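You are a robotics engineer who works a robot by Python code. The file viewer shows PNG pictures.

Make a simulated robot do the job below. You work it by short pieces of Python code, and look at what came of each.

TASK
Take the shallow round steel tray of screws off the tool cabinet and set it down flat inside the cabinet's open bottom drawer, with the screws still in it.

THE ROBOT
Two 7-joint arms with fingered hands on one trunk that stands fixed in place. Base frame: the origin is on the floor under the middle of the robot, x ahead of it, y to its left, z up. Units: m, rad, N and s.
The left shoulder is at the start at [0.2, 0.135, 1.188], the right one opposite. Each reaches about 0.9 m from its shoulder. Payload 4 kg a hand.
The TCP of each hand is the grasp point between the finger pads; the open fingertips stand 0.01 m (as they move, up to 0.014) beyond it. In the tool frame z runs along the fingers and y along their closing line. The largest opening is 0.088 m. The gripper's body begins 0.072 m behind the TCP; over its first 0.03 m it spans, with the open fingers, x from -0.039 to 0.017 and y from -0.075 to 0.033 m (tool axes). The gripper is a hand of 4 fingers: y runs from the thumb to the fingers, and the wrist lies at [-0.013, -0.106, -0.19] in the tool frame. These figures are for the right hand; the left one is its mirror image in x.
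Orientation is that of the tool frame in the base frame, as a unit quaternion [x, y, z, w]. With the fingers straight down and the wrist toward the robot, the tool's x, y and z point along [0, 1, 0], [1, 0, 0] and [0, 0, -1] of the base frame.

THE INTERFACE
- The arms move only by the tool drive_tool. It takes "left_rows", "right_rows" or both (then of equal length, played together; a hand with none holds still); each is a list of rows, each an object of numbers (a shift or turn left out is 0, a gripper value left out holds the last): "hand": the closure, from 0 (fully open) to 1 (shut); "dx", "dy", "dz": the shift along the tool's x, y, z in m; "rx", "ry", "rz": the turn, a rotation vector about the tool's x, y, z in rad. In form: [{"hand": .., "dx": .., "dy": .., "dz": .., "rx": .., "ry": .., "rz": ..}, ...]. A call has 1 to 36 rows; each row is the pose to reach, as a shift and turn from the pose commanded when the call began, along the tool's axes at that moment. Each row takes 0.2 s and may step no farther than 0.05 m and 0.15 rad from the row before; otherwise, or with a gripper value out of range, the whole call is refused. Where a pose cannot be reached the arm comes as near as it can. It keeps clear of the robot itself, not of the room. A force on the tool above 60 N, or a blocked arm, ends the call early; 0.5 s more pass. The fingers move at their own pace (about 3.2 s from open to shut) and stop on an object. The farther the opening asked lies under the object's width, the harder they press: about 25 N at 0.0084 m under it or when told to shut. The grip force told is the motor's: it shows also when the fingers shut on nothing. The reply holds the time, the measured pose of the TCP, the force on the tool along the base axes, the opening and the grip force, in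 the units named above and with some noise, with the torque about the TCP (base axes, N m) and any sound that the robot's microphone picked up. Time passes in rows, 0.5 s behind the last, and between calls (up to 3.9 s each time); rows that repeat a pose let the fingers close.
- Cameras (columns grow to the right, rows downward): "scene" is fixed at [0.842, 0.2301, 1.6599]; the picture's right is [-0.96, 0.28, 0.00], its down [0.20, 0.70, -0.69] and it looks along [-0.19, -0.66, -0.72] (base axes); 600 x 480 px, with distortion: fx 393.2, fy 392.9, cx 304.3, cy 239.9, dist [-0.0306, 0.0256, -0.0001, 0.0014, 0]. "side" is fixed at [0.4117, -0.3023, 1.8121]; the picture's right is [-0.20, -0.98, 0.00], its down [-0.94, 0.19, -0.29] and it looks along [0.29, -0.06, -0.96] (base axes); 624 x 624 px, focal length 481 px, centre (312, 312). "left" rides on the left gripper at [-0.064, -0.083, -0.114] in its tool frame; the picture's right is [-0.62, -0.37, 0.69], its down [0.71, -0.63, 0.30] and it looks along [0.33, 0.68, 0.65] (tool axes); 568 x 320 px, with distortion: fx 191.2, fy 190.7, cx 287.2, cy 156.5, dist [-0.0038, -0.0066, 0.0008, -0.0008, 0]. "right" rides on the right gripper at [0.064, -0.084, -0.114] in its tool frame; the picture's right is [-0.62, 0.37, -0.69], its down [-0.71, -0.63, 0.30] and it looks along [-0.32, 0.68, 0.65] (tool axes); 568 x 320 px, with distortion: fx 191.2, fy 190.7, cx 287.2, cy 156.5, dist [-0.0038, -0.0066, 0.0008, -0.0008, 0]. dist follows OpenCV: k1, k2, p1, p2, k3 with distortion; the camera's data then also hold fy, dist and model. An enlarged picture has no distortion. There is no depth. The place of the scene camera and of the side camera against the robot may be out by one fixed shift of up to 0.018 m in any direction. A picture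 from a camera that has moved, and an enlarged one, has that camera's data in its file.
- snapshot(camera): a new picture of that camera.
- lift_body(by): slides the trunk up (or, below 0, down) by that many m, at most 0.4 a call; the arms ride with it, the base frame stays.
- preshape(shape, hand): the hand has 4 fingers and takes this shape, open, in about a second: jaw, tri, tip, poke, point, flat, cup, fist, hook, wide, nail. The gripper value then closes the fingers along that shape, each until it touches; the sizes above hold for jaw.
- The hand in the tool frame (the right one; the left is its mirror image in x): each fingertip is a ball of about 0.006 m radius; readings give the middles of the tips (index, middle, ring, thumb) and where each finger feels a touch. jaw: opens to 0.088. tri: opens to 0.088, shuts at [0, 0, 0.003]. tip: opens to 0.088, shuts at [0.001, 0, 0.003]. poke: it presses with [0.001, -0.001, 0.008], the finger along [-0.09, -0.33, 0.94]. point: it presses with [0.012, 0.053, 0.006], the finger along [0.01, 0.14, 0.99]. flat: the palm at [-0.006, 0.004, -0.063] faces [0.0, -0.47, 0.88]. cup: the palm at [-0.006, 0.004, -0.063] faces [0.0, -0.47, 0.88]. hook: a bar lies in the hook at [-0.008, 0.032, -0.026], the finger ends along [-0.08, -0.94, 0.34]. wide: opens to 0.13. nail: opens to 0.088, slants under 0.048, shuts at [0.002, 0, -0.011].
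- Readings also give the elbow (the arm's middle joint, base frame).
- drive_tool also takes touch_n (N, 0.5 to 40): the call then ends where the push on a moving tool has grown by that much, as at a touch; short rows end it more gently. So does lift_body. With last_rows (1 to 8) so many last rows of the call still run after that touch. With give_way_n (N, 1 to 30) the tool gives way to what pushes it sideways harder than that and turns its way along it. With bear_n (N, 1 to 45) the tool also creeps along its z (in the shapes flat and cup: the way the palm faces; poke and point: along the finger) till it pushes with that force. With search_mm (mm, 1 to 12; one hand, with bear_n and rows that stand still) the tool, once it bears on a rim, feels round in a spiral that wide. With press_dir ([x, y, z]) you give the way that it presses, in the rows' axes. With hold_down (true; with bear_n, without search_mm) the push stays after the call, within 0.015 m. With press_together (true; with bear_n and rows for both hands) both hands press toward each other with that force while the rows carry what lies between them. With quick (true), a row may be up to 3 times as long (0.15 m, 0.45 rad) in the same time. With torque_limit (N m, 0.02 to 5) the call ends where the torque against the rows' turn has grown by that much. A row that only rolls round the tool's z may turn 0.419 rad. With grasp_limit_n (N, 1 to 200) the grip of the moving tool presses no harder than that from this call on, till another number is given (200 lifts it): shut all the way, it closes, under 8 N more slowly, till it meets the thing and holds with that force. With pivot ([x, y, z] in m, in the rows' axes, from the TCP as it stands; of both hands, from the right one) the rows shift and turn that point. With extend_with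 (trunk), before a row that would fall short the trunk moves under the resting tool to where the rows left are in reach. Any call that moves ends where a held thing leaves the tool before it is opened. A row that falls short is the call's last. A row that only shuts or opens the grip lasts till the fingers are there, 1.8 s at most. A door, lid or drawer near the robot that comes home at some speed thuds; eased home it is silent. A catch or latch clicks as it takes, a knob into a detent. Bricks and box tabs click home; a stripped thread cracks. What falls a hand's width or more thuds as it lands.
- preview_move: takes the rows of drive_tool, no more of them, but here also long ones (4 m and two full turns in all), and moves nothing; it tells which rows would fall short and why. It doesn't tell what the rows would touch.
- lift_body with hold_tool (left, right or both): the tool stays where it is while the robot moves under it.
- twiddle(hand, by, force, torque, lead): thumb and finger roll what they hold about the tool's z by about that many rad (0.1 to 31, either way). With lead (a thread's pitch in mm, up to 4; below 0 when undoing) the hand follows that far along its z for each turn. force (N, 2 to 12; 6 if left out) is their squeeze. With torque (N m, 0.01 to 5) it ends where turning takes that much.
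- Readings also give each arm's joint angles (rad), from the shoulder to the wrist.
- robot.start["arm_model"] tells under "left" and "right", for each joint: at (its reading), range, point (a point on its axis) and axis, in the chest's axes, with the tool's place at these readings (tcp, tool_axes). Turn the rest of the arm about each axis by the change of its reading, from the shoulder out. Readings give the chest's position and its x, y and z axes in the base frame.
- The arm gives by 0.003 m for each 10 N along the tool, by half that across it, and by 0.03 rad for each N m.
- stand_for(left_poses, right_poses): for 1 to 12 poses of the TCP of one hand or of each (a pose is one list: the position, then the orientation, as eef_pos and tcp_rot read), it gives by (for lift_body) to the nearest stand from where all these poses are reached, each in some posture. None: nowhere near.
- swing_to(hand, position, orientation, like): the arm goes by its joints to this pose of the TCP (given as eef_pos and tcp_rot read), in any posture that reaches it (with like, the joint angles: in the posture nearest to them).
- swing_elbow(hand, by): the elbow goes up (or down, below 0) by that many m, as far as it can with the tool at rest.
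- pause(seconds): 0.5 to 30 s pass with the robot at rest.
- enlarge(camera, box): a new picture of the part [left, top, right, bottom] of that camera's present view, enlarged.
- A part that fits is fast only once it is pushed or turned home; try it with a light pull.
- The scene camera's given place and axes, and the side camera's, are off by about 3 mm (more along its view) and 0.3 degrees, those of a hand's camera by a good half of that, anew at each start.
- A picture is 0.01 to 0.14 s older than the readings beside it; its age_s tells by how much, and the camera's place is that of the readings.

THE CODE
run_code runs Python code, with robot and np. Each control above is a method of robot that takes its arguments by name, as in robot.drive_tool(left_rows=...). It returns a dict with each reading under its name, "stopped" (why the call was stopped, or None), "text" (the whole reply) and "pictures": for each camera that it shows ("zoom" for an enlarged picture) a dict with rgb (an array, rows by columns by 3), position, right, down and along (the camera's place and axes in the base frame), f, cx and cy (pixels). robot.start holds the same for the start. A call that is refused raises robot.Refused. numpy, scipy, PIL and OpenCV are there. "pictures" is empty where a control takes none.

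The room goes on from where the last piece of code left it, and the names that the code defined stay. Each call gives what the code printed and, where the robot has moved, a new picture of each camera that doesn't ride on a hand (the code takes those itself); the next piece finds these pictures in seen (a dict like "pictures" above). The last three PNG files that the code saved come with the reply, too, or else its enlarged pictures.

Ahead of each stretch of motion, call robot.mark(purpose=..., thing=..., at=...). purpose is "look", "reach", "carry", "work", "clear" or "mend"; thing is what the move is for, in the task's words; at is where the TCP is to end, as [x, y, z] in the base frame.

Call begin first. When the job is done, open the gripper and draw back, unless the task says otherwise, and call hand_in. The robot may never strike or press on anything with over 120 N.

Request:
begin()

```text
The code runs in /workdir/runs/start0.
time_s: 0.0
left_eef_pos: [0.6165, -0.0591, 1.2717]
left_tcp_rot: [0.707, 0.707, -0.001, -0.002]
left_wrist_force: [0.0, -0.1, -0.1]
left_moment: [0.01, -0.01, -0.01]
left_finger_gap: 0.0876
left_grasp_force: 0.0
left_shape: jaw
left_fingertips: [[-0.0049, 0.0492, 0.002], [0.008, 0.0497, 0.0027], [0.0239, 0.0501, 0.0], [0.0002, -0.0497, 0.0]]
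left_joint angles: [-0.545, 0.033, -0.014, 1.923, -0.508, 0.675, 0.848]
left_elbow: [0.2436, 0.109, 1.5475]
right_eef_pos: [0.3769, -0.4753, 1.2446]
right_tcp_rot: [0.707, 0.707, -0.001, -0.001]
right_wrist_force: [-0.1, 0.0, 0.0]
right_moment: [-0.01, -0.02, 0.0]
right_finger_gap: 0.0876
right_grasp_force: 0.1
right_shape: jaw
right_fingertips: [[0.0048, 0.0495, 0.0015], [-0.0091, 0.0497, 0.0029], [-0.0229, 0.0497, 0.0004], [0.0003, -0.0497, 0.001]]
right_joint angles: [1.58, 0.058, 0.213, 1.981, 0.717, 1.08, -1.709]
right_elbow: [0.2085, -0.1958, 1.5472]
trunk travel left (down, up): [-0.643, 0.127]
chest position: [0.201, -0.0003, 1.187]
chest axes: [[1.0, 0.0004, -0.0011], [-0.0004, 1.0, 0.0003], [0.0011, -0.0003, 1.0]]
at 0 s; pictures: scene, side
```

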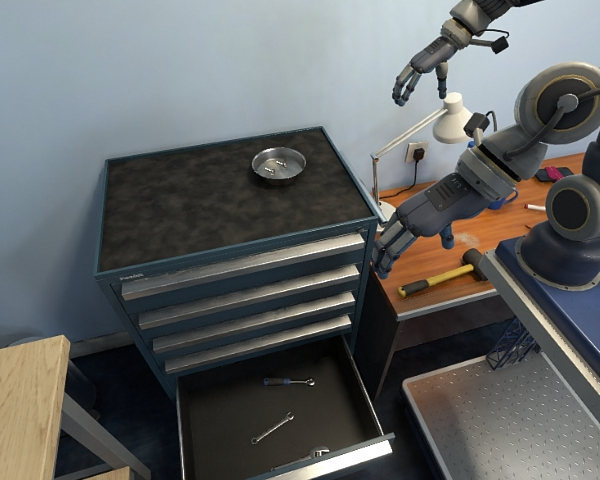

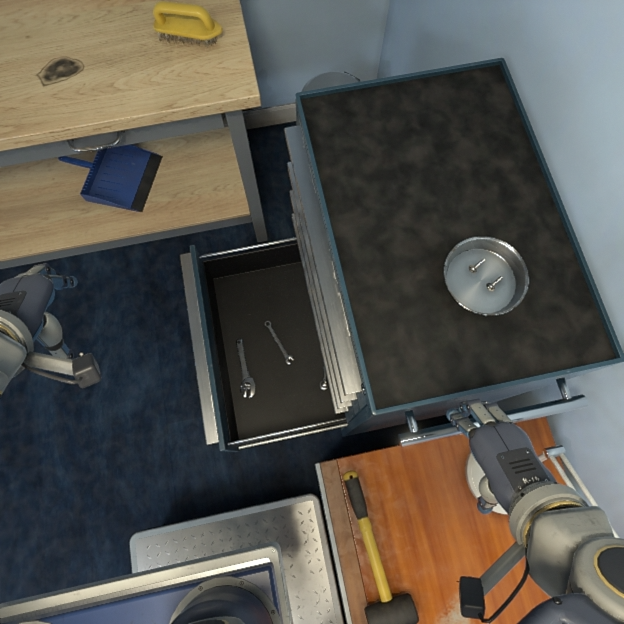

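```python
import pprint
for k,v in robot.start.items():
    if k not in ('pictures','text'): print(k, v)
for c,p in robot.start['pictures'].items():
    print(c,{k:v for k,v in p.items() if k!='rgb'})
z1=robot.enlarge(camera='scene',box=[235,125,325,197])
z2=robot.enlarge(camera='side',box=[430,220,540,330])
z3=robot.enlarge(camera='side',box=[160,220,400,460])
for z in (z1,z2,z3):
    print({k:(v if k!='rgb' else v.shape) for k,v in z['pictures']['zoom'].items()})
```

```text
stopped None
time_s 0.0
left_eef_pos [0.6165, -0.0591, 1.2717]
left_tcp_rot [0.707, 0.707, -0.001, -0.002]
left_wrist_force [0.0, -0.1, -0.1]
left_moment [0.01, -0.01, -0.01]
left_finger_gap 0.0876
left_grasp_force 0.0
left_shape jaw
left_fingertips [[-0.0049, 0.0492, 0.002], [0.008, 0.0497, 0.0027], [0.0239, 0.0501, 0.0], [0.0002, -0.0497, 0.0]]
left_joint angles [-0.545, 0.033, -0.014, 1.923, -0.508, 0.675, 0.848]
left_elbow [0.2436, 0.109, 1.5475]
right_eef_pos [0.3769, -0.4753, 1.2446]
right_tcp_rot [0.707, 0.707, -0.001, -0.001]
right_wrist_force [-0.1, 0.0, 0.0]
right_moment [-0.01, -0.02, 0.0]
right_finger_gap 0.0876
right_grasp_force 0.1
right_shape jaw
right_fingertips [[0.0048, 0.0495, 0.0015], [-0.0091, 0.0497, 0.0029], [-0.0229, 0.0497, 0.0004], [0.0003, -0.0497, 0.001]]
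right_joint angles [1.58, 0.058, 0.213, 1.981, 0.717, 1.08, -1.709]
right_elbow [0.2085, -0.1958, 1.5472]
trunk travel left (down, up) [-0.643, 0.127]
chest position [0.201, -0.0003, 1.187]
chest axes [[1.0, 0.0004, -0.0011], [-0.0004, 1.0, 0.0003], [0.0011, -0.0003, 1.0]]
arm_model {'left': {'at': [-0.54402, 0.03246, -0.01379, 1.92248, -0.50824, 0.67509, 0.84858], 'range': [[-2.16421, 2.16421], [-1.46608, 2.05949], [-2.56563, 2.56563], [0.03491, 2.56563], [-2.86234, 2.86234], [-2.00713, 2.00713], [-3.00197, 3.00197]], 'point': [[-0.0011, 0.1354, -0.1496], [-0.0013, 0.1354, 0.0004], [0.0016, 0.1336, 0.1085], [0.0403, 0.1108, 0.3595], [0.1341, 0.0558, 0.3556], [0.308, -0.0461, 0.2743], [0.3502, -0.0461, 0.2185]], 'axis': [[-0.0011, 0.0003, 1.0], [0.5175, 0.8557, 0.0003], [-0.0268, 0.0165, -0.9995], [0.5056, 0.8628, 0.0007], [-0.8003, 0.4687, 0.3739], [0.5985, 0.6615, 0.4519], [-0.6026, 0.0, 0.798]], 'slides': [False, False, False, False, False, False, False], 'tcp': [0.4141, -0.0587, 0.0846], 'tool_axes': [[-0.0004, 1.0, -0.0003], [1.0, 0.0004, 0.001], [0.001, -0.0003, -1.0]]}, 'right': {'at': [1.579, 0.05707, 0.2131, 1.9806, 0.71681, 1.08071, -1.70868], 'range': [[-2.16421, 2.16421], [-1.46608, 2.05949], [-2.56563, 2.56563], [0.03491, 2.56563], [-2.86234, 2.86234], [-2.00713, 2.00713], [-3.00197, 3.00197]], 'point': [[-0.0011, -0.1346, -0.1495], [-0.0013, -0.1346, 0.0005], [-0.0014, -0.1407, 0.1085], [0.0057, -0.1912, 0.3583], [0.0278, -0.2969, 0.3455], [0.0685, -0.4869, 0.2481], [0.1107, -0.4869, 0.1922]], 'axis': [[0.0011, -0.0003, -1.0], [1.0, -0.0082, 0.0011], [-0.0015, -0.0567, 0.9984], [0.9791, 0.2032, 0.013], [0.1873, -0.874, -0.4484], [0.7905, -0.1369, 0.597], [0.6027, 0.0, -0.798]], 'slides': [False, False, False, False, False, False, False], 'tcp': [0.1747, -0.4743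, 0.0584], 'tool_axes': [[-0.0005, 1.0, -0.0004], [1.0, 0.0005, 0.0011], [0.0011, -0.0004, -1.0]]}}
scene {'position': array([0.842 , 0.2301, 1.6599]), 'right': array([-0.9603,  0.2789,  0.    ]), 'down': array([ 0.2022,  0.6962, -0.6888]), 'along': array([-0.1921, -0.6615, -0.7249]), 'f': 393.2, 'cx': 304.3, 'cy': 239.9, 'fy': 392.9, 'dist': array([-0.0306,  0.0256, -0.0001,  0.0014,  0.    ]), 'model': 'radial', 'age_s': 0.04}
right {'position': array([ 0.2948, -0.4122,  1.3582]), 'right': array([ 0.3691, -0.6189,  0.6933]), 'down': array([-0.63  , -0.7151, -0.3029]), 'along': array([ 0.6832, -0.3251, -0.6539]), 'f': 191.2, 'cx': 287.2, 'cy': 156.5, 'fy': 190.7, 'dist': array([-0.0038, -0.0066,  0.0008, -0.0008,  0.    ]), 'model': 'radial', 'age_s': 0.02}
left {'position': array([ 0.5331, -0.1241,  1.3871]), 'right': array([-0.3683, -0.6203, -0.6926]), 'down': array([-0.6316,  0.7135, -0.3032]), 'along': array([ 0.6822,  0.3258, -0.6546]), 'f': 191.2, 'cx': 287.2, 'cy': 156.5, 'fy': 190.7, 'dist': array([-0.0038, -0.0066,  0.0008, -0.0008,  0.    ]), 'model': 'radial', 'age_s': 0.028}
side {'position': array([ 0.4117, -0.3023,  1.8121]), 'right': array([-0.2009, -0.9796,  0.    ]), 'down': array([-0.9368,  0.1921, -0.2923]), 'along': array([ 0.2864, -0.0587, -0.9563]), 'f': 481.3, 'cx': 312.0, 'cy': 312.0, 'age_s': 0.096}
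{'position': array([0.842 , 0.2301, 1.6599]), 'right': array([-0.9603,  0.2789,  0.    ]), 'down': array([ 0.2022,  0.6962, -0.6888]), 'along': array([-0.1921, -0.6615, -0.7249]), 'f': 2598.1, 'cx': 461.7, 'cy': 762.6, 'age_s': 0.04, 'rgb': (479, 600, 3)}
{'position': array([ 0.4117, -0.3023,  1.8121]), 'right': array([-0.2009, -0.9796,  0.    ]), 'down': array([-0.9368,  0.1921, -0.2923]), 'along': array([ 0.2864, -0.0587, -0.9563]), 'f': 2730.6, 'cx': -669.4, 'cy': 521.9, 'age_s': 0.096, 'rgb': (624, 624, 3)}
{'position': array([ 0.4117, -0.3023,  1.8121]), 'right': array([-0.2009, -0.9796,  0.    ]), 'down': array([-0.9368,  0.1921, -0.2923]), 'along': array([ 0.2864, -0.0587, -0.9563]), 'f': 1251.5, 'cx': 395.2, 'cy': 239.2, 'age_s': 0.096, 'rgb': (624, 624, 3)}
at 0 s; pictures: 002_zoom.png, 003_zoom.png, 004_zoom.png
```

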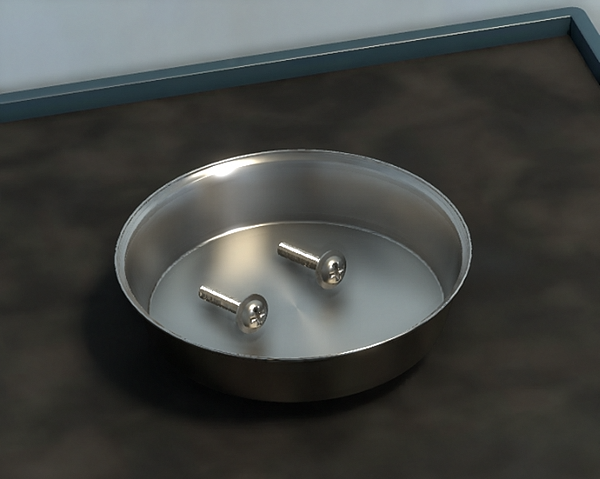

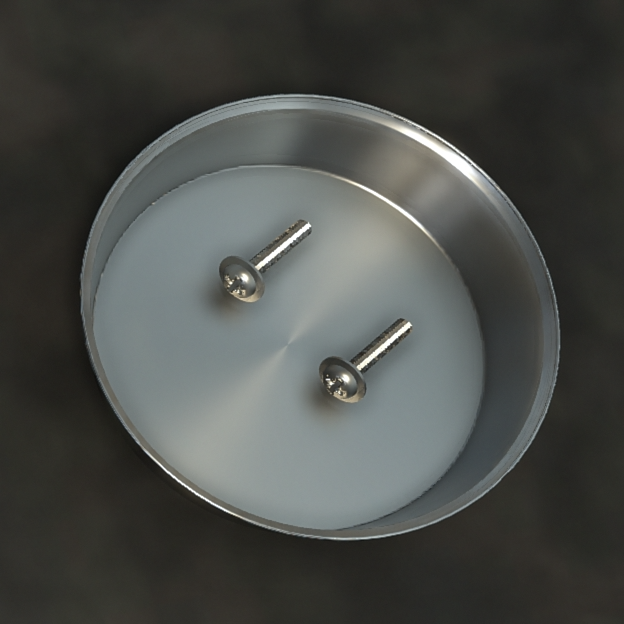

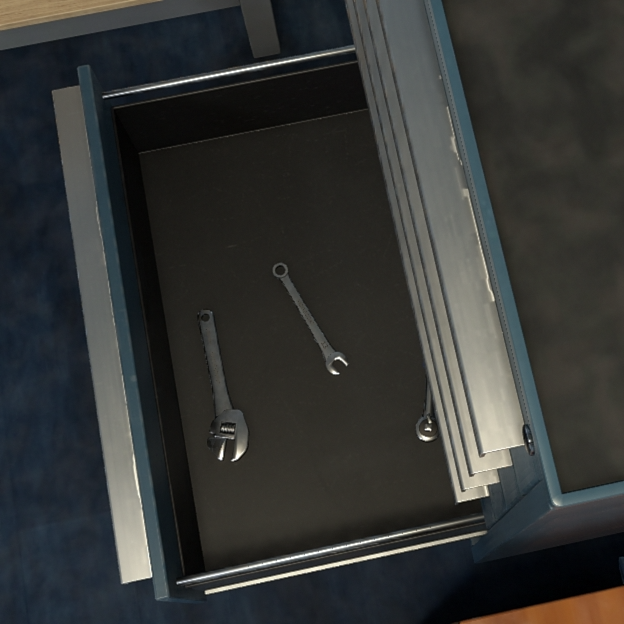

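```python
import cv2
from PIL import Image
from scipy.spatial.transform import Rotation as Ro
from scipy.optimize import least_squares
S=robot.start['pictures']
Z1,Z2,Z3=[z['pictures']['zoom'] for z in (z1,z2,z3)]
def ray(c,u,v):
    if 'dist' in c:
        K=np.array([[c['f'],0,c['cx']],[0,c.get('fy',c['f']),c['cy']],[0,0,1]])
        x,y=cv2.undistortPoints(np.array([[[u,v]]],float),K,np.array(c['dist']))[0,0]
    else:
        x,y=(u-c['cx'])/c['f'],(v-c['cy'])/c['f']
    d=x*np.array(c['right'])+y*np.array(c['down'])+np.array(c['along'])
    return np.array(c['position']),d/np.linalg.norm(d)
def proj(c,P):
    P=np.atleast_2d(P)-np.array(c['position'])
    Q=np.stack([P@c['right'],P@c['down'],P@c['along']],1)
    K=np.array([[c['f'],0,c['cx']],[0,c.get('fy',c['f']),c['cy']],[0,0,1]])
    return cv2.projectPoints(Q,np.zeros(3),np.zeros(3),K,np.array(c.get('dist',np.zeros(5)),float))[0][:,0]
def tri(*obs):
    A=np.zeros((3,3));b=np.zeros(3);rs=[]
    for c,u,v in obs:
        o,d=ray(c,u,v);M=np.eye(3)-np.outer(d,d);A+=M;b+=M@o;rs.append((o,M))
    P=np.linalg.solve(A,b)
    return P.round(4),[round(float(np.linalg.norm(M@(P-o))),4) for o,M in rs]
def onz(c,u,v,z):
    o,d=ray(c,u,v);return (o+d*(z-o[2])/d[2]).round(4)
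print('screw1 head',tri((Z1,256,313),(Z2,237,285)))
print('screw2 head',tri((Z1,336,269),(Z2,338,386)))
print('screw1 tip',tri((Z1,201,292),(Z2,307,225)))
print('screw2 tip',tri((Z1,280,249),(Z2,408,324)))
print('centre',tri((Z1,297,309),(Z2,289,344)))
for n,a,b in [('top FL',(95,275),(297,94)),('top BL',(106,160),(503,59)),('top BR',(323,127),(623,359)),('top FR',(378,218),(374,413))]:
    print(n,tri((S['scene'],*a),(S['side'],*b)))
z4=robot.enlarge(camera='scene',box=[150,280,400,480]);Z4=z4['pictures']['zoom']
Image.fromarray(Z4['rgb']).save('a.png')
Image.fromarray(S['left']['rgb']).resize((1136,640)).save('l.png')
Image.fromarray(S['right']['rgb']).resize((1136,640)).save('r.png')
```

```text
screw1 head (array([ 0.676 , -0.6542,  0.9939]), [0.0002, 0.0002])
screw2 head (array([ 0.6361, -0.6751,  0.9942]), [0.0005, 0.0005])
screw1 tip (array([ 0.6938, -0.6859,  0.9864]), [0.0006, 0.0006])
screw2 tip (array([ 0.6538, -0.7071,  0.9865]), [0.0008, 0.0008])
centre (array([ 0.656 , -0.6692,  0.9818]), [0.0012, 0.0012])
top FL (array([ 1.1385, -0.4191,  0.9772]), [0.0002, 0.0002])
top BL (array([ 1.1388, -0.8725,  0.9788]), [0.001, 0.001])
top BR (array([ 0.4635, -0.8659,  0.9828]), [0.0039, 0.0039])
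top FR (array([ 0.4617, -0.4192,  0.9747]), [0.0033, 0.0033])
at 0 s; pictures: a.png, l.png, r.png
```

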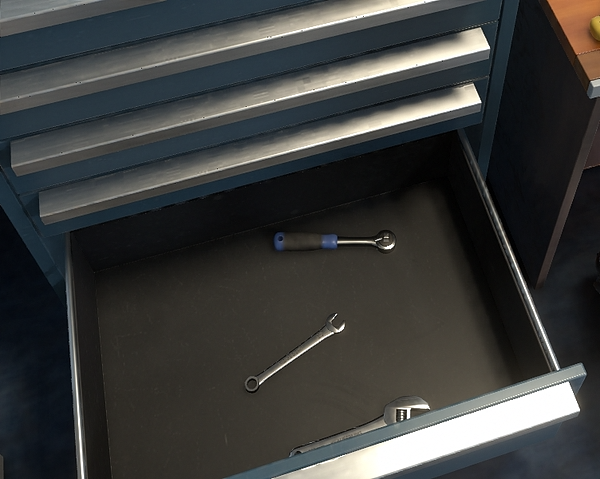

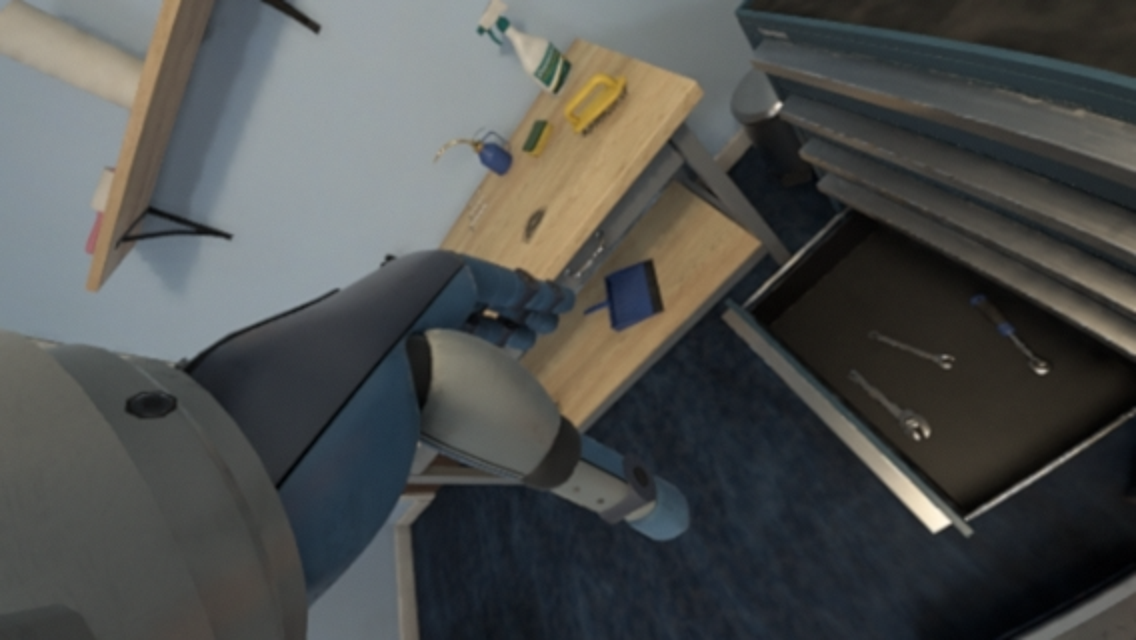

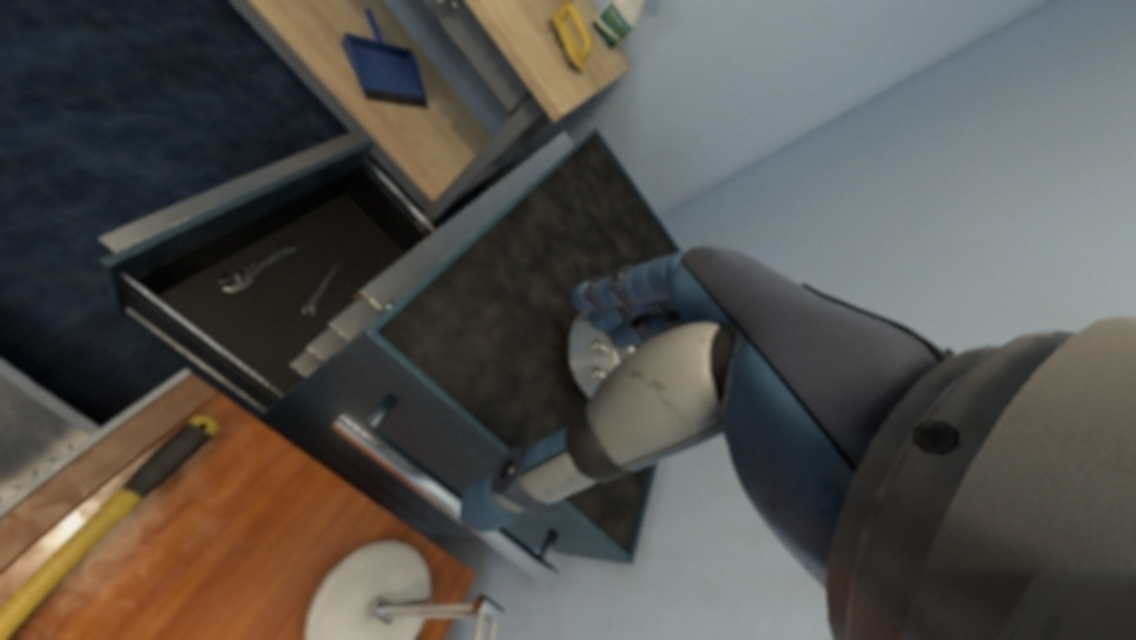

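```python
def fitcirc(obs,x0):
    def res(x):
        r=[]
        for c,pts in obs:
            for u,v in pts:
                o,d=ray(c,u,v);P=o+d*(x[2]-o[2])/d[2]
                r.append(np.hypot(*(P[:2]-x[:2]))-x[3])
        return r
    s=least_squares(res,x0);return s.x.round(4),np.abs(s.fun).max().round(4)
rim1=[(115,260),(135,211),(200,168),(290,149),(380,160),(440,191),(471,245),(450,299),(380,345),(280,362),(200,346),(140,309)]
rim2=[(81,290),(107,196),(180,123),(295,94),(400,117),(490,181),(545,265),(560,340),(535,440),(460,512),(345,540),(240,518),(150,457),(97,375)]
print('rim',fitcirc([(Z1,rim1),(Z2,rim2)],[.656,-.67,1.01,.075]))
fl1=[(149,308),(165,271),(215,237),(295,221),(370,232),(425,263),(444,298)]
fl2=[(94,310),(118,238),(180,187),(270,165),(360,185),(430,235),(475,305),(484,370),(462,450),(400,510)]
print('floor',fitcirc([(Z1,fl1),(Z2,fl2)],[.656,-.67,.98,.065]))
L=S['left'];R=S['right']
print('ring',tri((Z4,252,384),(Z3,281,270)),tri((Z4,252,384),(Z3,281,270),(L,874/2,335/2)))
print('open end',tri((Z4,335,324),(Z3,337,362)),tri((R,309/2,309/2),(L,946/2,361/2)))
print('ratchet head',tri((Z4,386,240),(Z3,428,428)))
print('adj hole',tri((Z4,297,453),(Z3,205,317)))
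print('adj screw',tri((Z4,402,414),(Z3,227,429)),tri((R,231/2,279/2),(L,912/2,421/2)))
print('front near corner top',tri((Z4,585,373),(Z3,157,599)), tri((R,103/2,262/2),(L,969/2,535/2)))
print('handle near corner',tri((Z4,579,410),(Z3,121,583)), tri((R,100/2,239/2),(L,934/2,532/2)))
print('rail near front',tri((Z4,555,369),(Z3,180,582)))
print('lowest handle near corner',tri((Z4,481,103),(Z3,456,492)))
print('2nd handle near corner',tri((Z4,490,48),(Z3,463,478)))
for zz in (0.3,0.35,0.4):
    print(zz,'floor far front',onz(Z3,139,152,zz),'far back',onz(Z4,95,270,zz))
z5=robot.enlarge(camera='left',box=[350,80,568,280]);Z5=z5['pictures']['zoom']
z6=robot.enlarge(camera='right',box=[40,50,240,220]);Z6=z6['pictures']['zoom']
z7=robot.enlarge(camera='right',box=[260,130,350,220]);Z7=z7['pictures']['zoom']
```

```text
rim (array([ 0.6557, -0.6687,  1.0123,  0.075 ]), np.float64(0.0021))
floor (array([ 0.656 , -0.6686,  0.9829,  0.0636]), np.float64(0.001))
ring (array([ 0.8921, -0.2403,  0.1621]), [0.0023, 0.0023]) (array([ 0.8921, -0.243 ,  0.1592]), [0.0035, 0.0031, 0.0045])
open end (array([ 0.7515, -0.291 ,  0.1589]), [0.0029, 0.0029]) (array([ 0.7437, -0.2946,  0.1837]), [0.0007, 0.0007])
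ratchet head (array([ 0.6382, -0.3912,  0.1746]), [0.0029, 0.0029])
adj hole (array([ 0.847 , -0.1298,  0.1702]), [0.0007, 0.0007])
adj screw (array([ 0.6903, -0.1347,  0.178 ]), [0.0015, 0.0015]) (array([ 0.6787, -0.1402,  0.1968]), [0.0081, 0.0081])
front near corner top (array([ 0.4838, -0.0561,  0.4216]), [0.0025, 0.0025]) (array([ 0.4847, -0.067 ,  0.4322]), [0.0011, 0.0011])
handle near corner (array([ 0.5081, -0.0203,  0.4192]), [0.0024, 0.0024]) (array([ 0.5098, -0.0297,  0.4257]), [0.0014, 0.0014])
rail near front (array([ 0.5024, -0.0788,  0.377 ]), [0.0021, 0.0021])
lowest handle near corner (array([ 0.5144, -0.3815,  0.5576]), [0.0067, 0.0067])
2nd handle near corner (array([ 0.514 , -0.3816,  0.687 ]), [0.0067, 0.0067])
0.3 floor far front [ 1.0463 -0.0948  0.3   ] far back [ 1.0774 -0.4129  0.3   ]
0.35 floor far front [ 1.0253 -0.1016  0.35  ] far back [ 1.0688 -0.3893  0.35  ]
0.4 floor far front [ 1.0043 -0.1085  0.4   ] far back [ 1.0601 -0.3656  0.4   ]
at 0 s; pictures: 006_zoom.png, 007_zoom.png, 008_zoom.png
```

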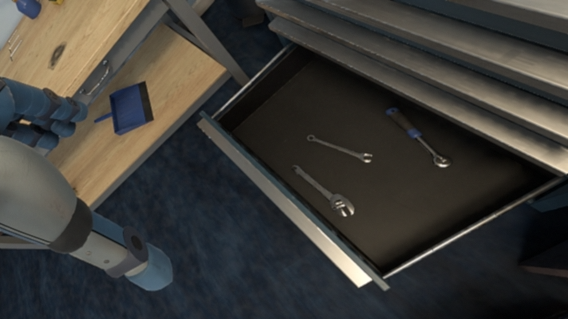

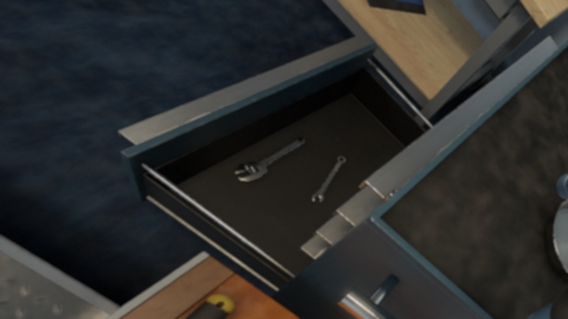

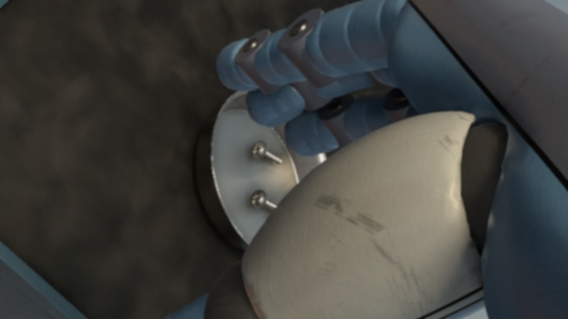

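```python
def zoom(cam,box):
    return robot.enlarge(camera=cam,box=box)['pictures']['zoom']
def save(p,name,s=1,g=1.0):
    a=(255*(p['rgb']/255.)**g).astype(np.uint8)
    im=Image.fromarray(a); im.resize((int(im.width*s),int(im.height*s)),Image.BICUBIC).save(name)
ZL=zoom('left',[400,140,550,230]);ZR=zoom('right',[80,105,200,172])
save(ZL,'l.png',2,.7);save(ZR,'r.png',2,.7);save(Z7,'a.png',2,.55)
```

```text
at 0 s; pictures: l.png, r.png, a.png
```

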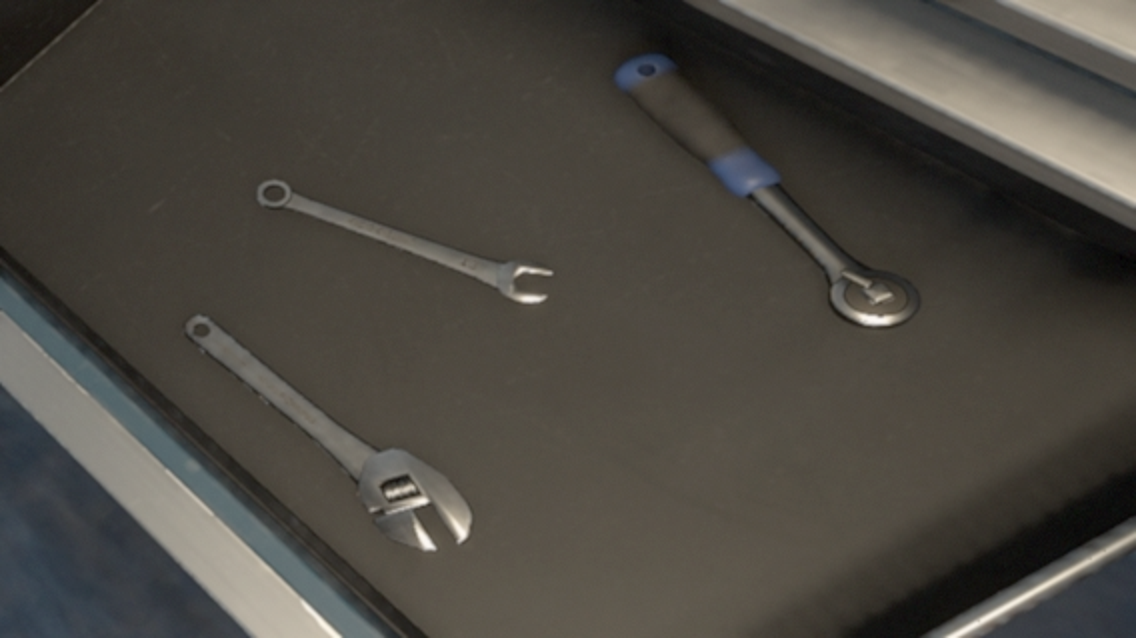

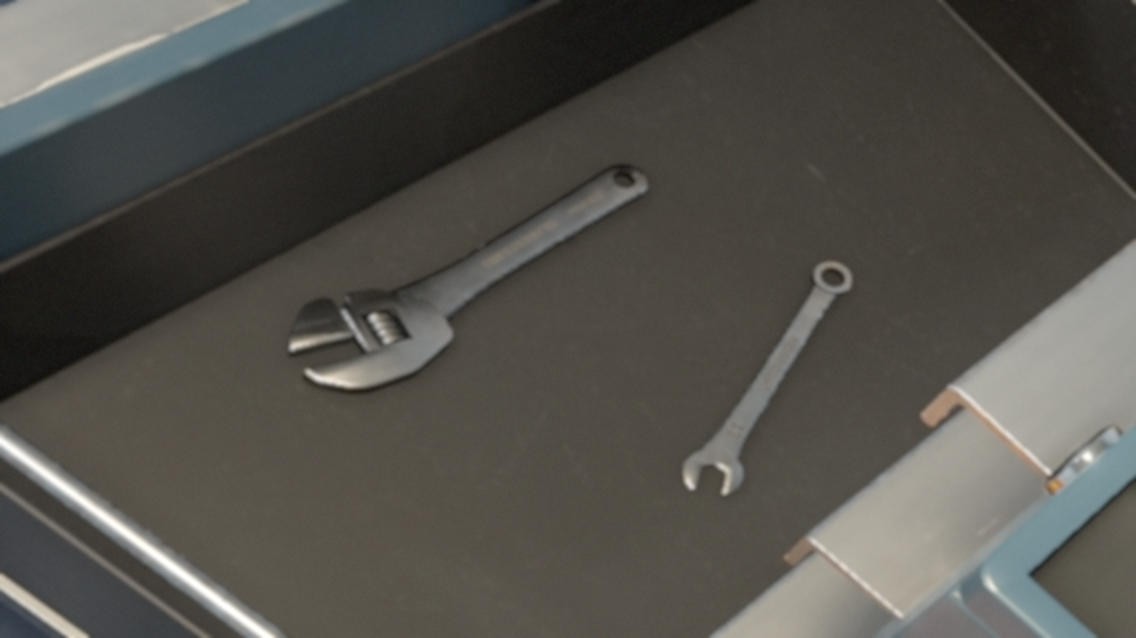

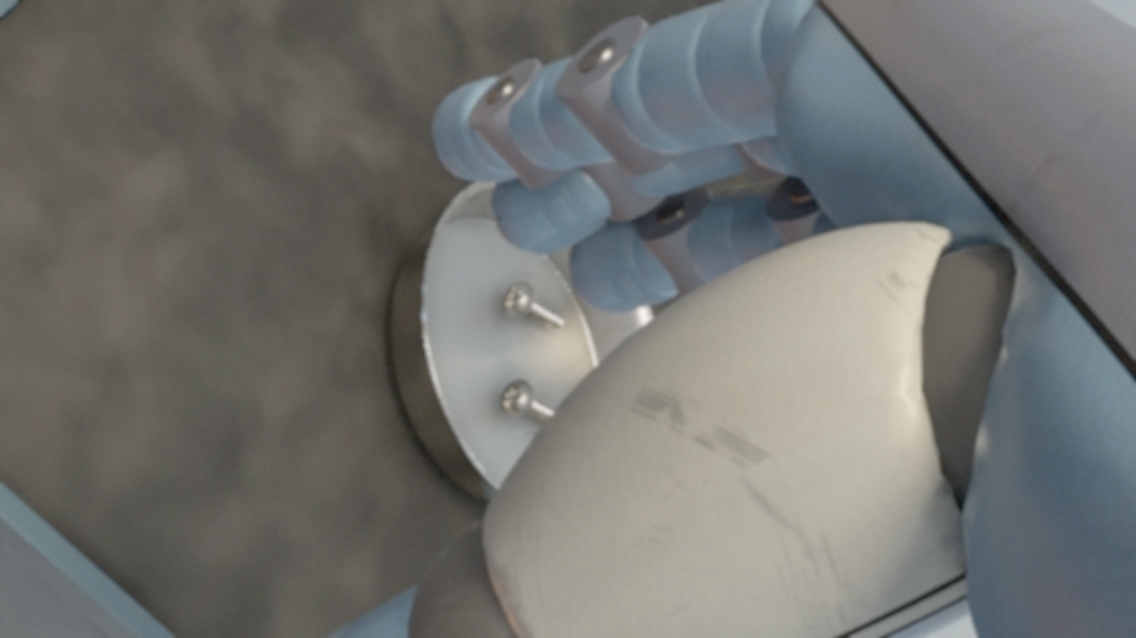

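```python
ZS=zoom('scene',[235,370,355,475]);ZD=zoom('side',[225,305,335,415])
save(ZS,'l.png',2,.7);save(ZD,'r.png',2,.7);save(Z1,'a.png',2,.5)
```

```text
at 0 s; pictures: l.png, r.png, a.png
```

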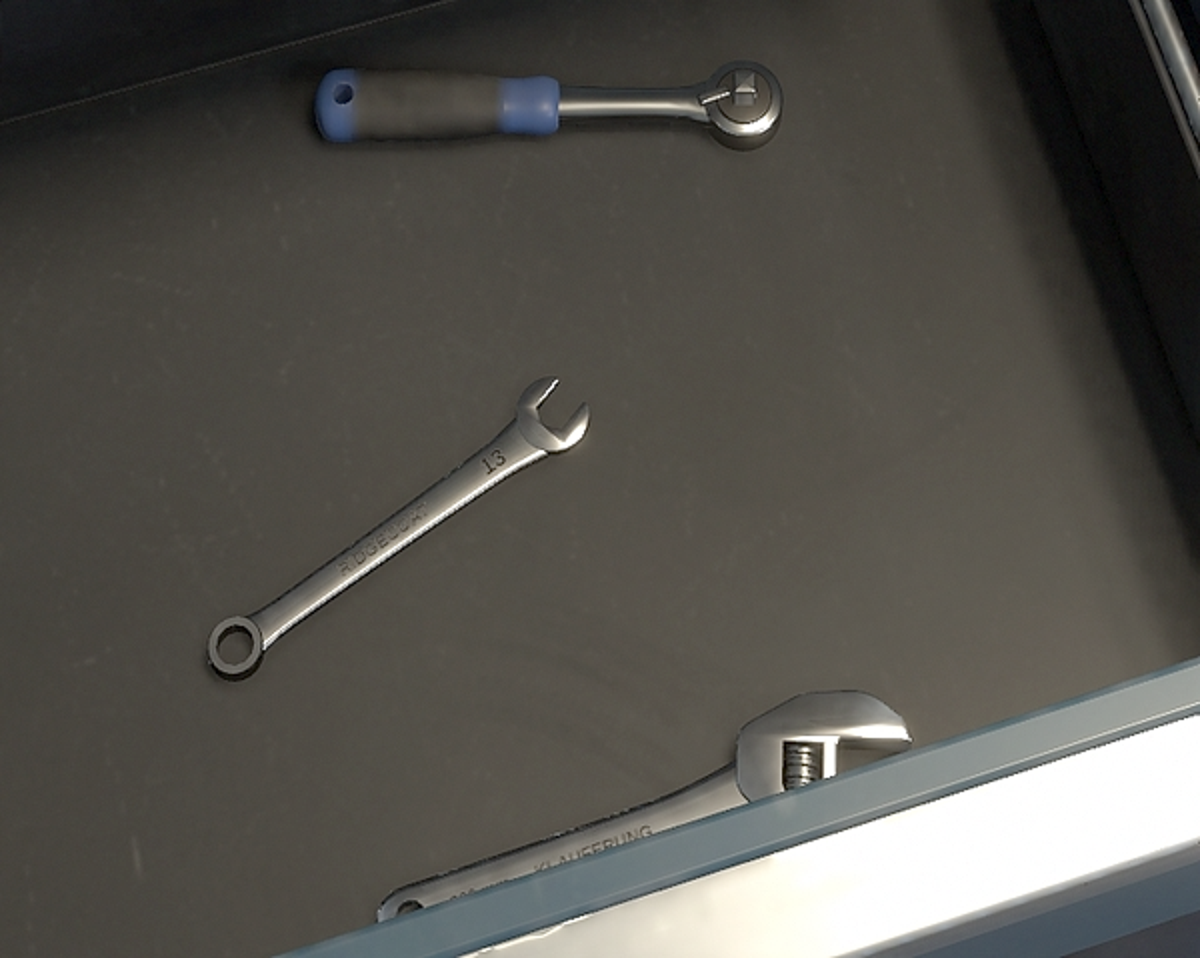

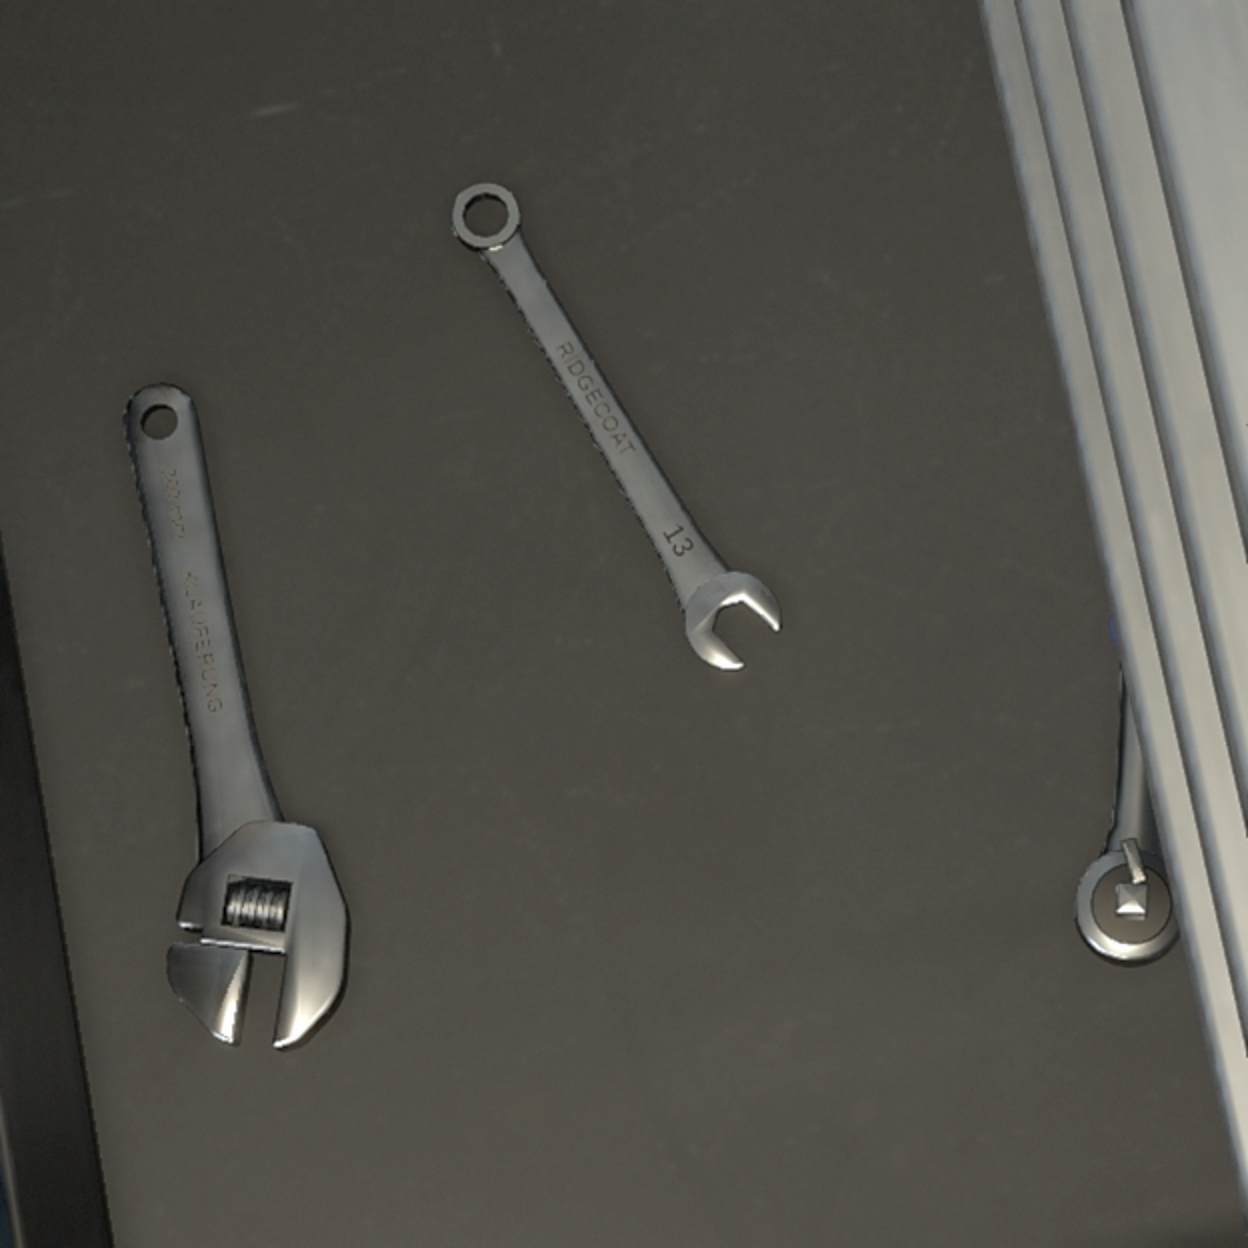

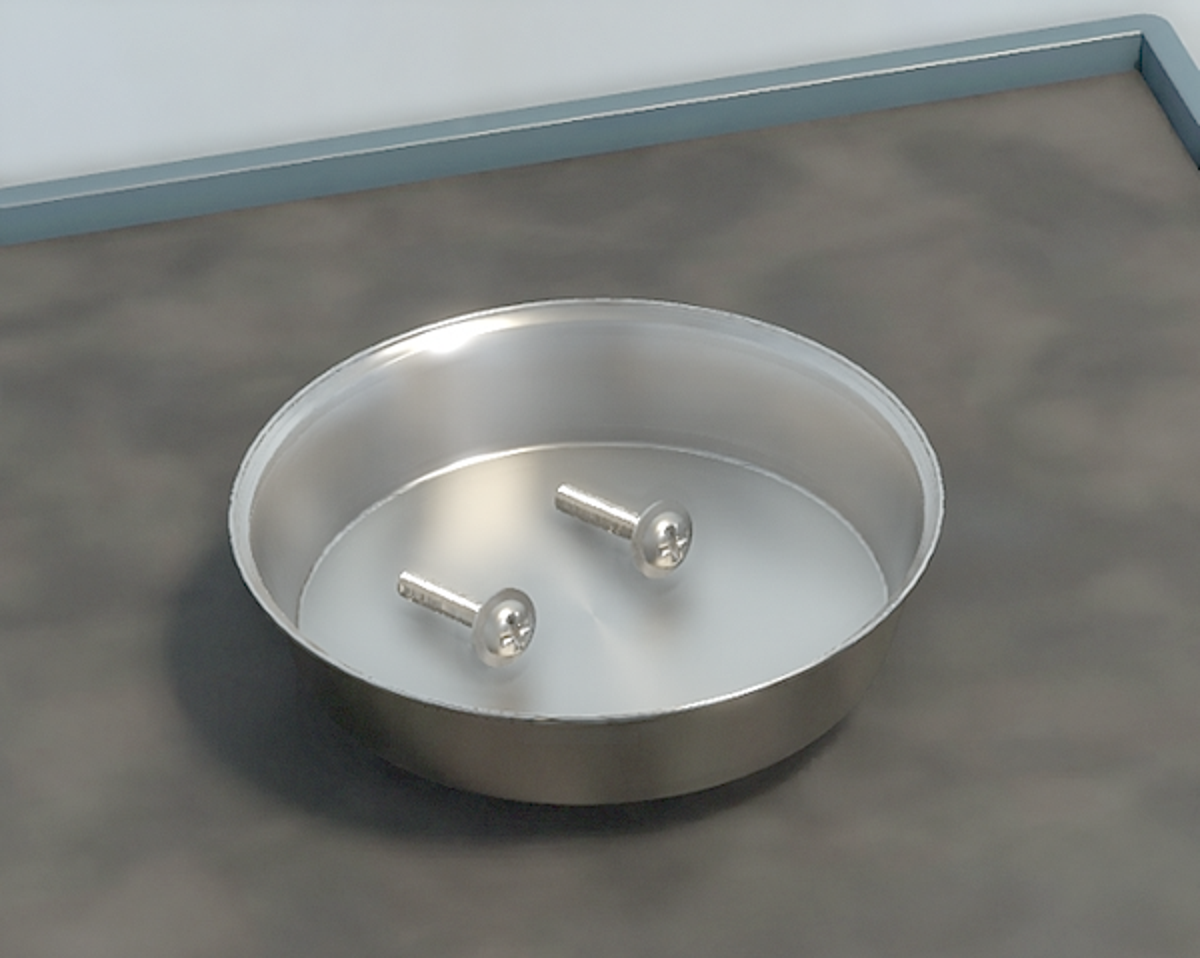

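```python
from PIL import ImageDraw
st=robot.start
def tips(r,h):
    return np.array(r[h+'_eef_pos'])+Ro.from_quat(r[h+'_tcp_rot']).apply(r[h+'_fingertips'])
def over(p,pts,name,s=1.5,g=.7,rad=None):
    a=(255*(p['rgb']/255.)**g).astype(np.uint8)
    im=Image.fromarray(a); im=im.resize((int(im.width*s),int(im.height*s)),Image.BICUBIC);d=ImageDraw.Draw(im)
    for P,(u,v) in zip(np.atleast_2d(pts),proj(p,pts)):
        r=1.5 if rad is None else rad*p['f']/((P-p['position'])@p['along'])*s
        d.ellipse([u*s-r,v*s-r,u*s+r,v*s+r],outline=(255,0,0))
    im.save(name)
ZA=zoom('scene',[380,50,470,122]);ZB=zoom('scene',[365,210,465,290]);ZC=zoom('side',[435,390,565,520])
over(ZA,tips(st,'right'),'a.png',rad=.006);over(ZB,tips(st,'left'),'l.png',rad=.006);over(ZC,tips(st,'right'),'r.png',rad=.006)
```

```text
at 0 s; pictures: a.png, l.png, r.png
```

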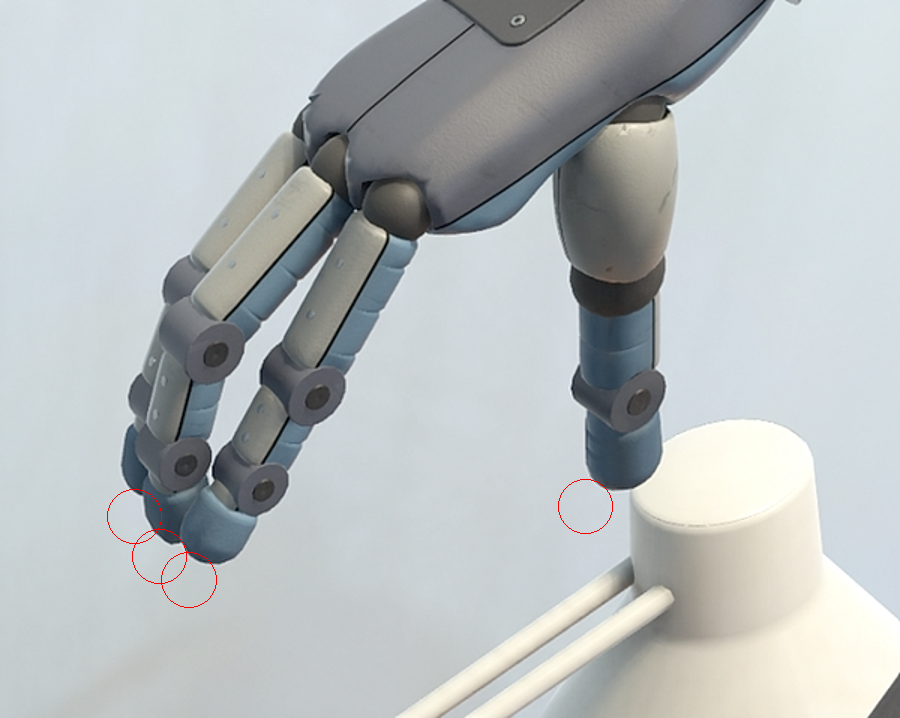

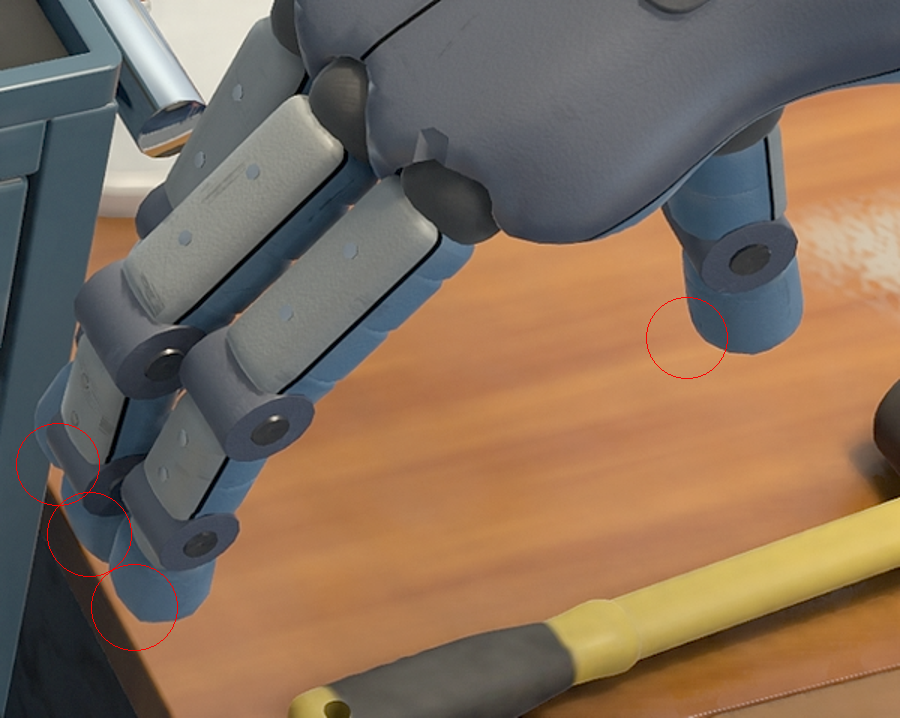

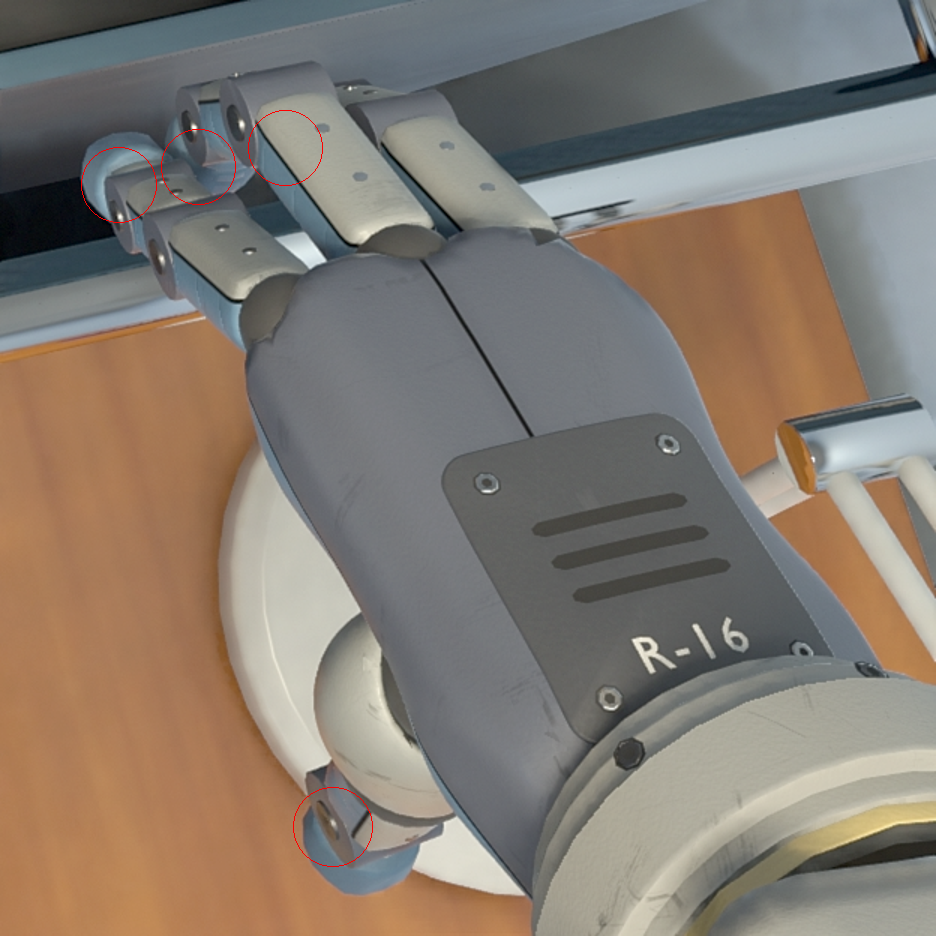

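```python
def camof(c):
    for n in S:
        if np.linalg.norm(S[n]['position']-c['position'])<0.01: return n
feat={
'ring':[(ZL,274/2,193/2),(ZR,832/2,276/2),(ZS,235/2,645/2),(ZD,486/2,215/2)],
'adjhole':[(ZL,201/2,329/2),(ZR,624/2,178/2),(ZS,410/2,910/2),(ZD,159/2,421/2)],
'worm':[(ZL,400/2,488/2),(ZR,386/2,327/2),(ZS,803/2,765/2),(ZD,258/2,902/2)],
'jawA':[(ZL,552/2,273/2),(ZR,724/2,494/2),(ZS,558/2,378/2),(ZD,779/2,629/2)],
'jawB':[(ZL,547/2,297/2),(ZR,692/2,490/2),(ZS,586/2,402/2),(ZD,742/2,666/2)],
'adjtip':[(ZL,460/2,543/2),(ZR,306/2,373/2),(ZS,911/2,739/2),(ZD,277/2,1046/2)],
'rsq':[(ZL,878/2,292/2),(ZS,744/2,81/2),(ZD,1131/2,899/2)],
'rhole':[(ZL,647/2,70/2),(ZS,343/2,93/2)],
's1':[(Z1,257,314),(Z2,236,286),(Z7,511/2,300/2)],
's2':[(Z1,337,270),(Z2,337,387),(Z7,509/2,398/2)],
's1t':[(Z1,201,292),(Z2,307,225),(Z7,563/2,323/2)],
's2t':[(Z1,280,249),(Z2,408,324)],
'fc':[(Z4,585,373),(Z3,157,599),(Z6,122,152),(Z5,386,291)],
'hc':[(Z4,579,410),(Z3,121,583),(Z6,119,131),(Z5,359,287)],
}
tr,tl=tips(st,'right'),tips(st,'left')
known=[(ZA,217/1.5,530/1.5,tr[0]),(ZA,620/1.5,460/1.5,tr[3]),(ZB,738/1.5,308/1.5,tl[3]),(ZB,165/1.5,575/1.5,tl[2]),(ZC,130/1.5,183/1.5,tr[0]),(ZC,355/1.5,835/1.5,tr[3])]
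names=['scene','side','left','right']
def corr(c,x,n=None):
    n=n or camof(c);i=names.index(n);Rr=Ro.from_rotvec(x[3+6*i:6+6*i]);c2=dict(c)
    c2['position']=c['position']+x[6+6*i:9+6*i]+(x[:3] if i<2 else 0)
    for k in('right','down','along'):c2[k]=Rr.apply(c[k])
    return c2
def res(x):
    r=list(x[:3]/0.009)
    for i in range(4):
        k=1 if i<2 else .6
        r+=list(x[3+6*i:6+6*i]/(0.004*k))+list(x[6+6*i:9+6*i]/(0.003*k))
    for j,(n,ob) in enumerate(feat.items()):
        P=x[27+3*j:30+3*j]
        for c,u,v in ob: r+=list((proj(corr(c,x),P)[0]-[u,v])/c['f']/0.001)
    for c,u,v,P in known: r+=list((proj(corr(c,x),P)[0]-[u,v])/c['f']/0.003)
    return np.array(r)
x0=np.r_[np.zeros(27),np.concatenate([tri(*o)[0] for o in feat.values()])]
sol=least_squares(res,x0,x_scale=0.01);X=sol.x
print(X[:3].round(4),X[3:27].reshape(4,6).round(4),sol.cost)
for j,n in enumerate(feat):print(n,X[27+3*j:30+3*j].round(4))
C=lambda c:corr(c,X)
print('rim',fitcirc([(C(Z1),rim1),(C(Z2),rim2)],[.656,-.67,1.01,.075]))
print('floor',fitcirc([(C(Z1),fl1),(C(Z2),fl2)],[.656,-.67,.98,.065]))
for n,a,b in [('top FL',(95,275),(297,94)),('top BL',(106,160),(503,59)),('top FR',(378,218),(374,413))]:
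    print(n,tri((C(S['scene']),*a),(C(S['side']),*b)))
```

```text
[-0.001  -0.0044 -0.0125] [[-0.0014 -0.0013  0.0012 -0.0008 -0.0023 -0.003 ]
 [ 0.0017 -0.0012 -0.0008  0.0007  0.0018  0.0016]
 [ 0.0023 -0.0002 -0.0008  0.0025  0.0013 -0.0018]
 [-0.0001 -0.0005  0.0019 -0.0014  0.0005  0.0013]] 17.05092137350971
ring [ 0.8902 -0.2415  0.1703]
adjhole [ 0.8454 -0.1323  0.174 ]
worm [ 0.6925 -0.1378  0.1768]
jawA [ 0.7447 -0.3058  0.1657]
jawB [ 0.7358 -0.2928  0.1631]
adjtip [ 0.6503 -0.1363  0.1725]
rsq [ 0.639  -0.392   0.1932]
rhole [ 0.8035 -0.4392  0.1828]
s1 [ 0.6763 -0.6558  0.9818]
s2 [ 0.6366 -0.6764  0.9822]
s1t [ 0.6943 -0.6874  0.9781]
s2t [ 0.6546 -0.7088  0.9758]
fc [ 0.4859 -0.0602  0.4235]
hc [ 0.511  -0.0248  0.4201]
rim (array([ 0.6563, -0.67  ,  1.0022,  0.0747]), np.float64(0.0017))
floor (array([ 0.6568, -0.6702,  0.9729,  0.0633]), np.float64(0.0007))
top FL (array([ 1.1357, -0.4203,  0.97  ]), [0.0003, 0.0003])
top BL (array([ 1.1374, -0.8731,  0.9695]), [0.0009, 0.0009])
top FR (array([ 0.4633, -0.4212,  0.9649]), [0.0018, 0.0018])
at 0 s; pictures: none, as the robot has not moved
```

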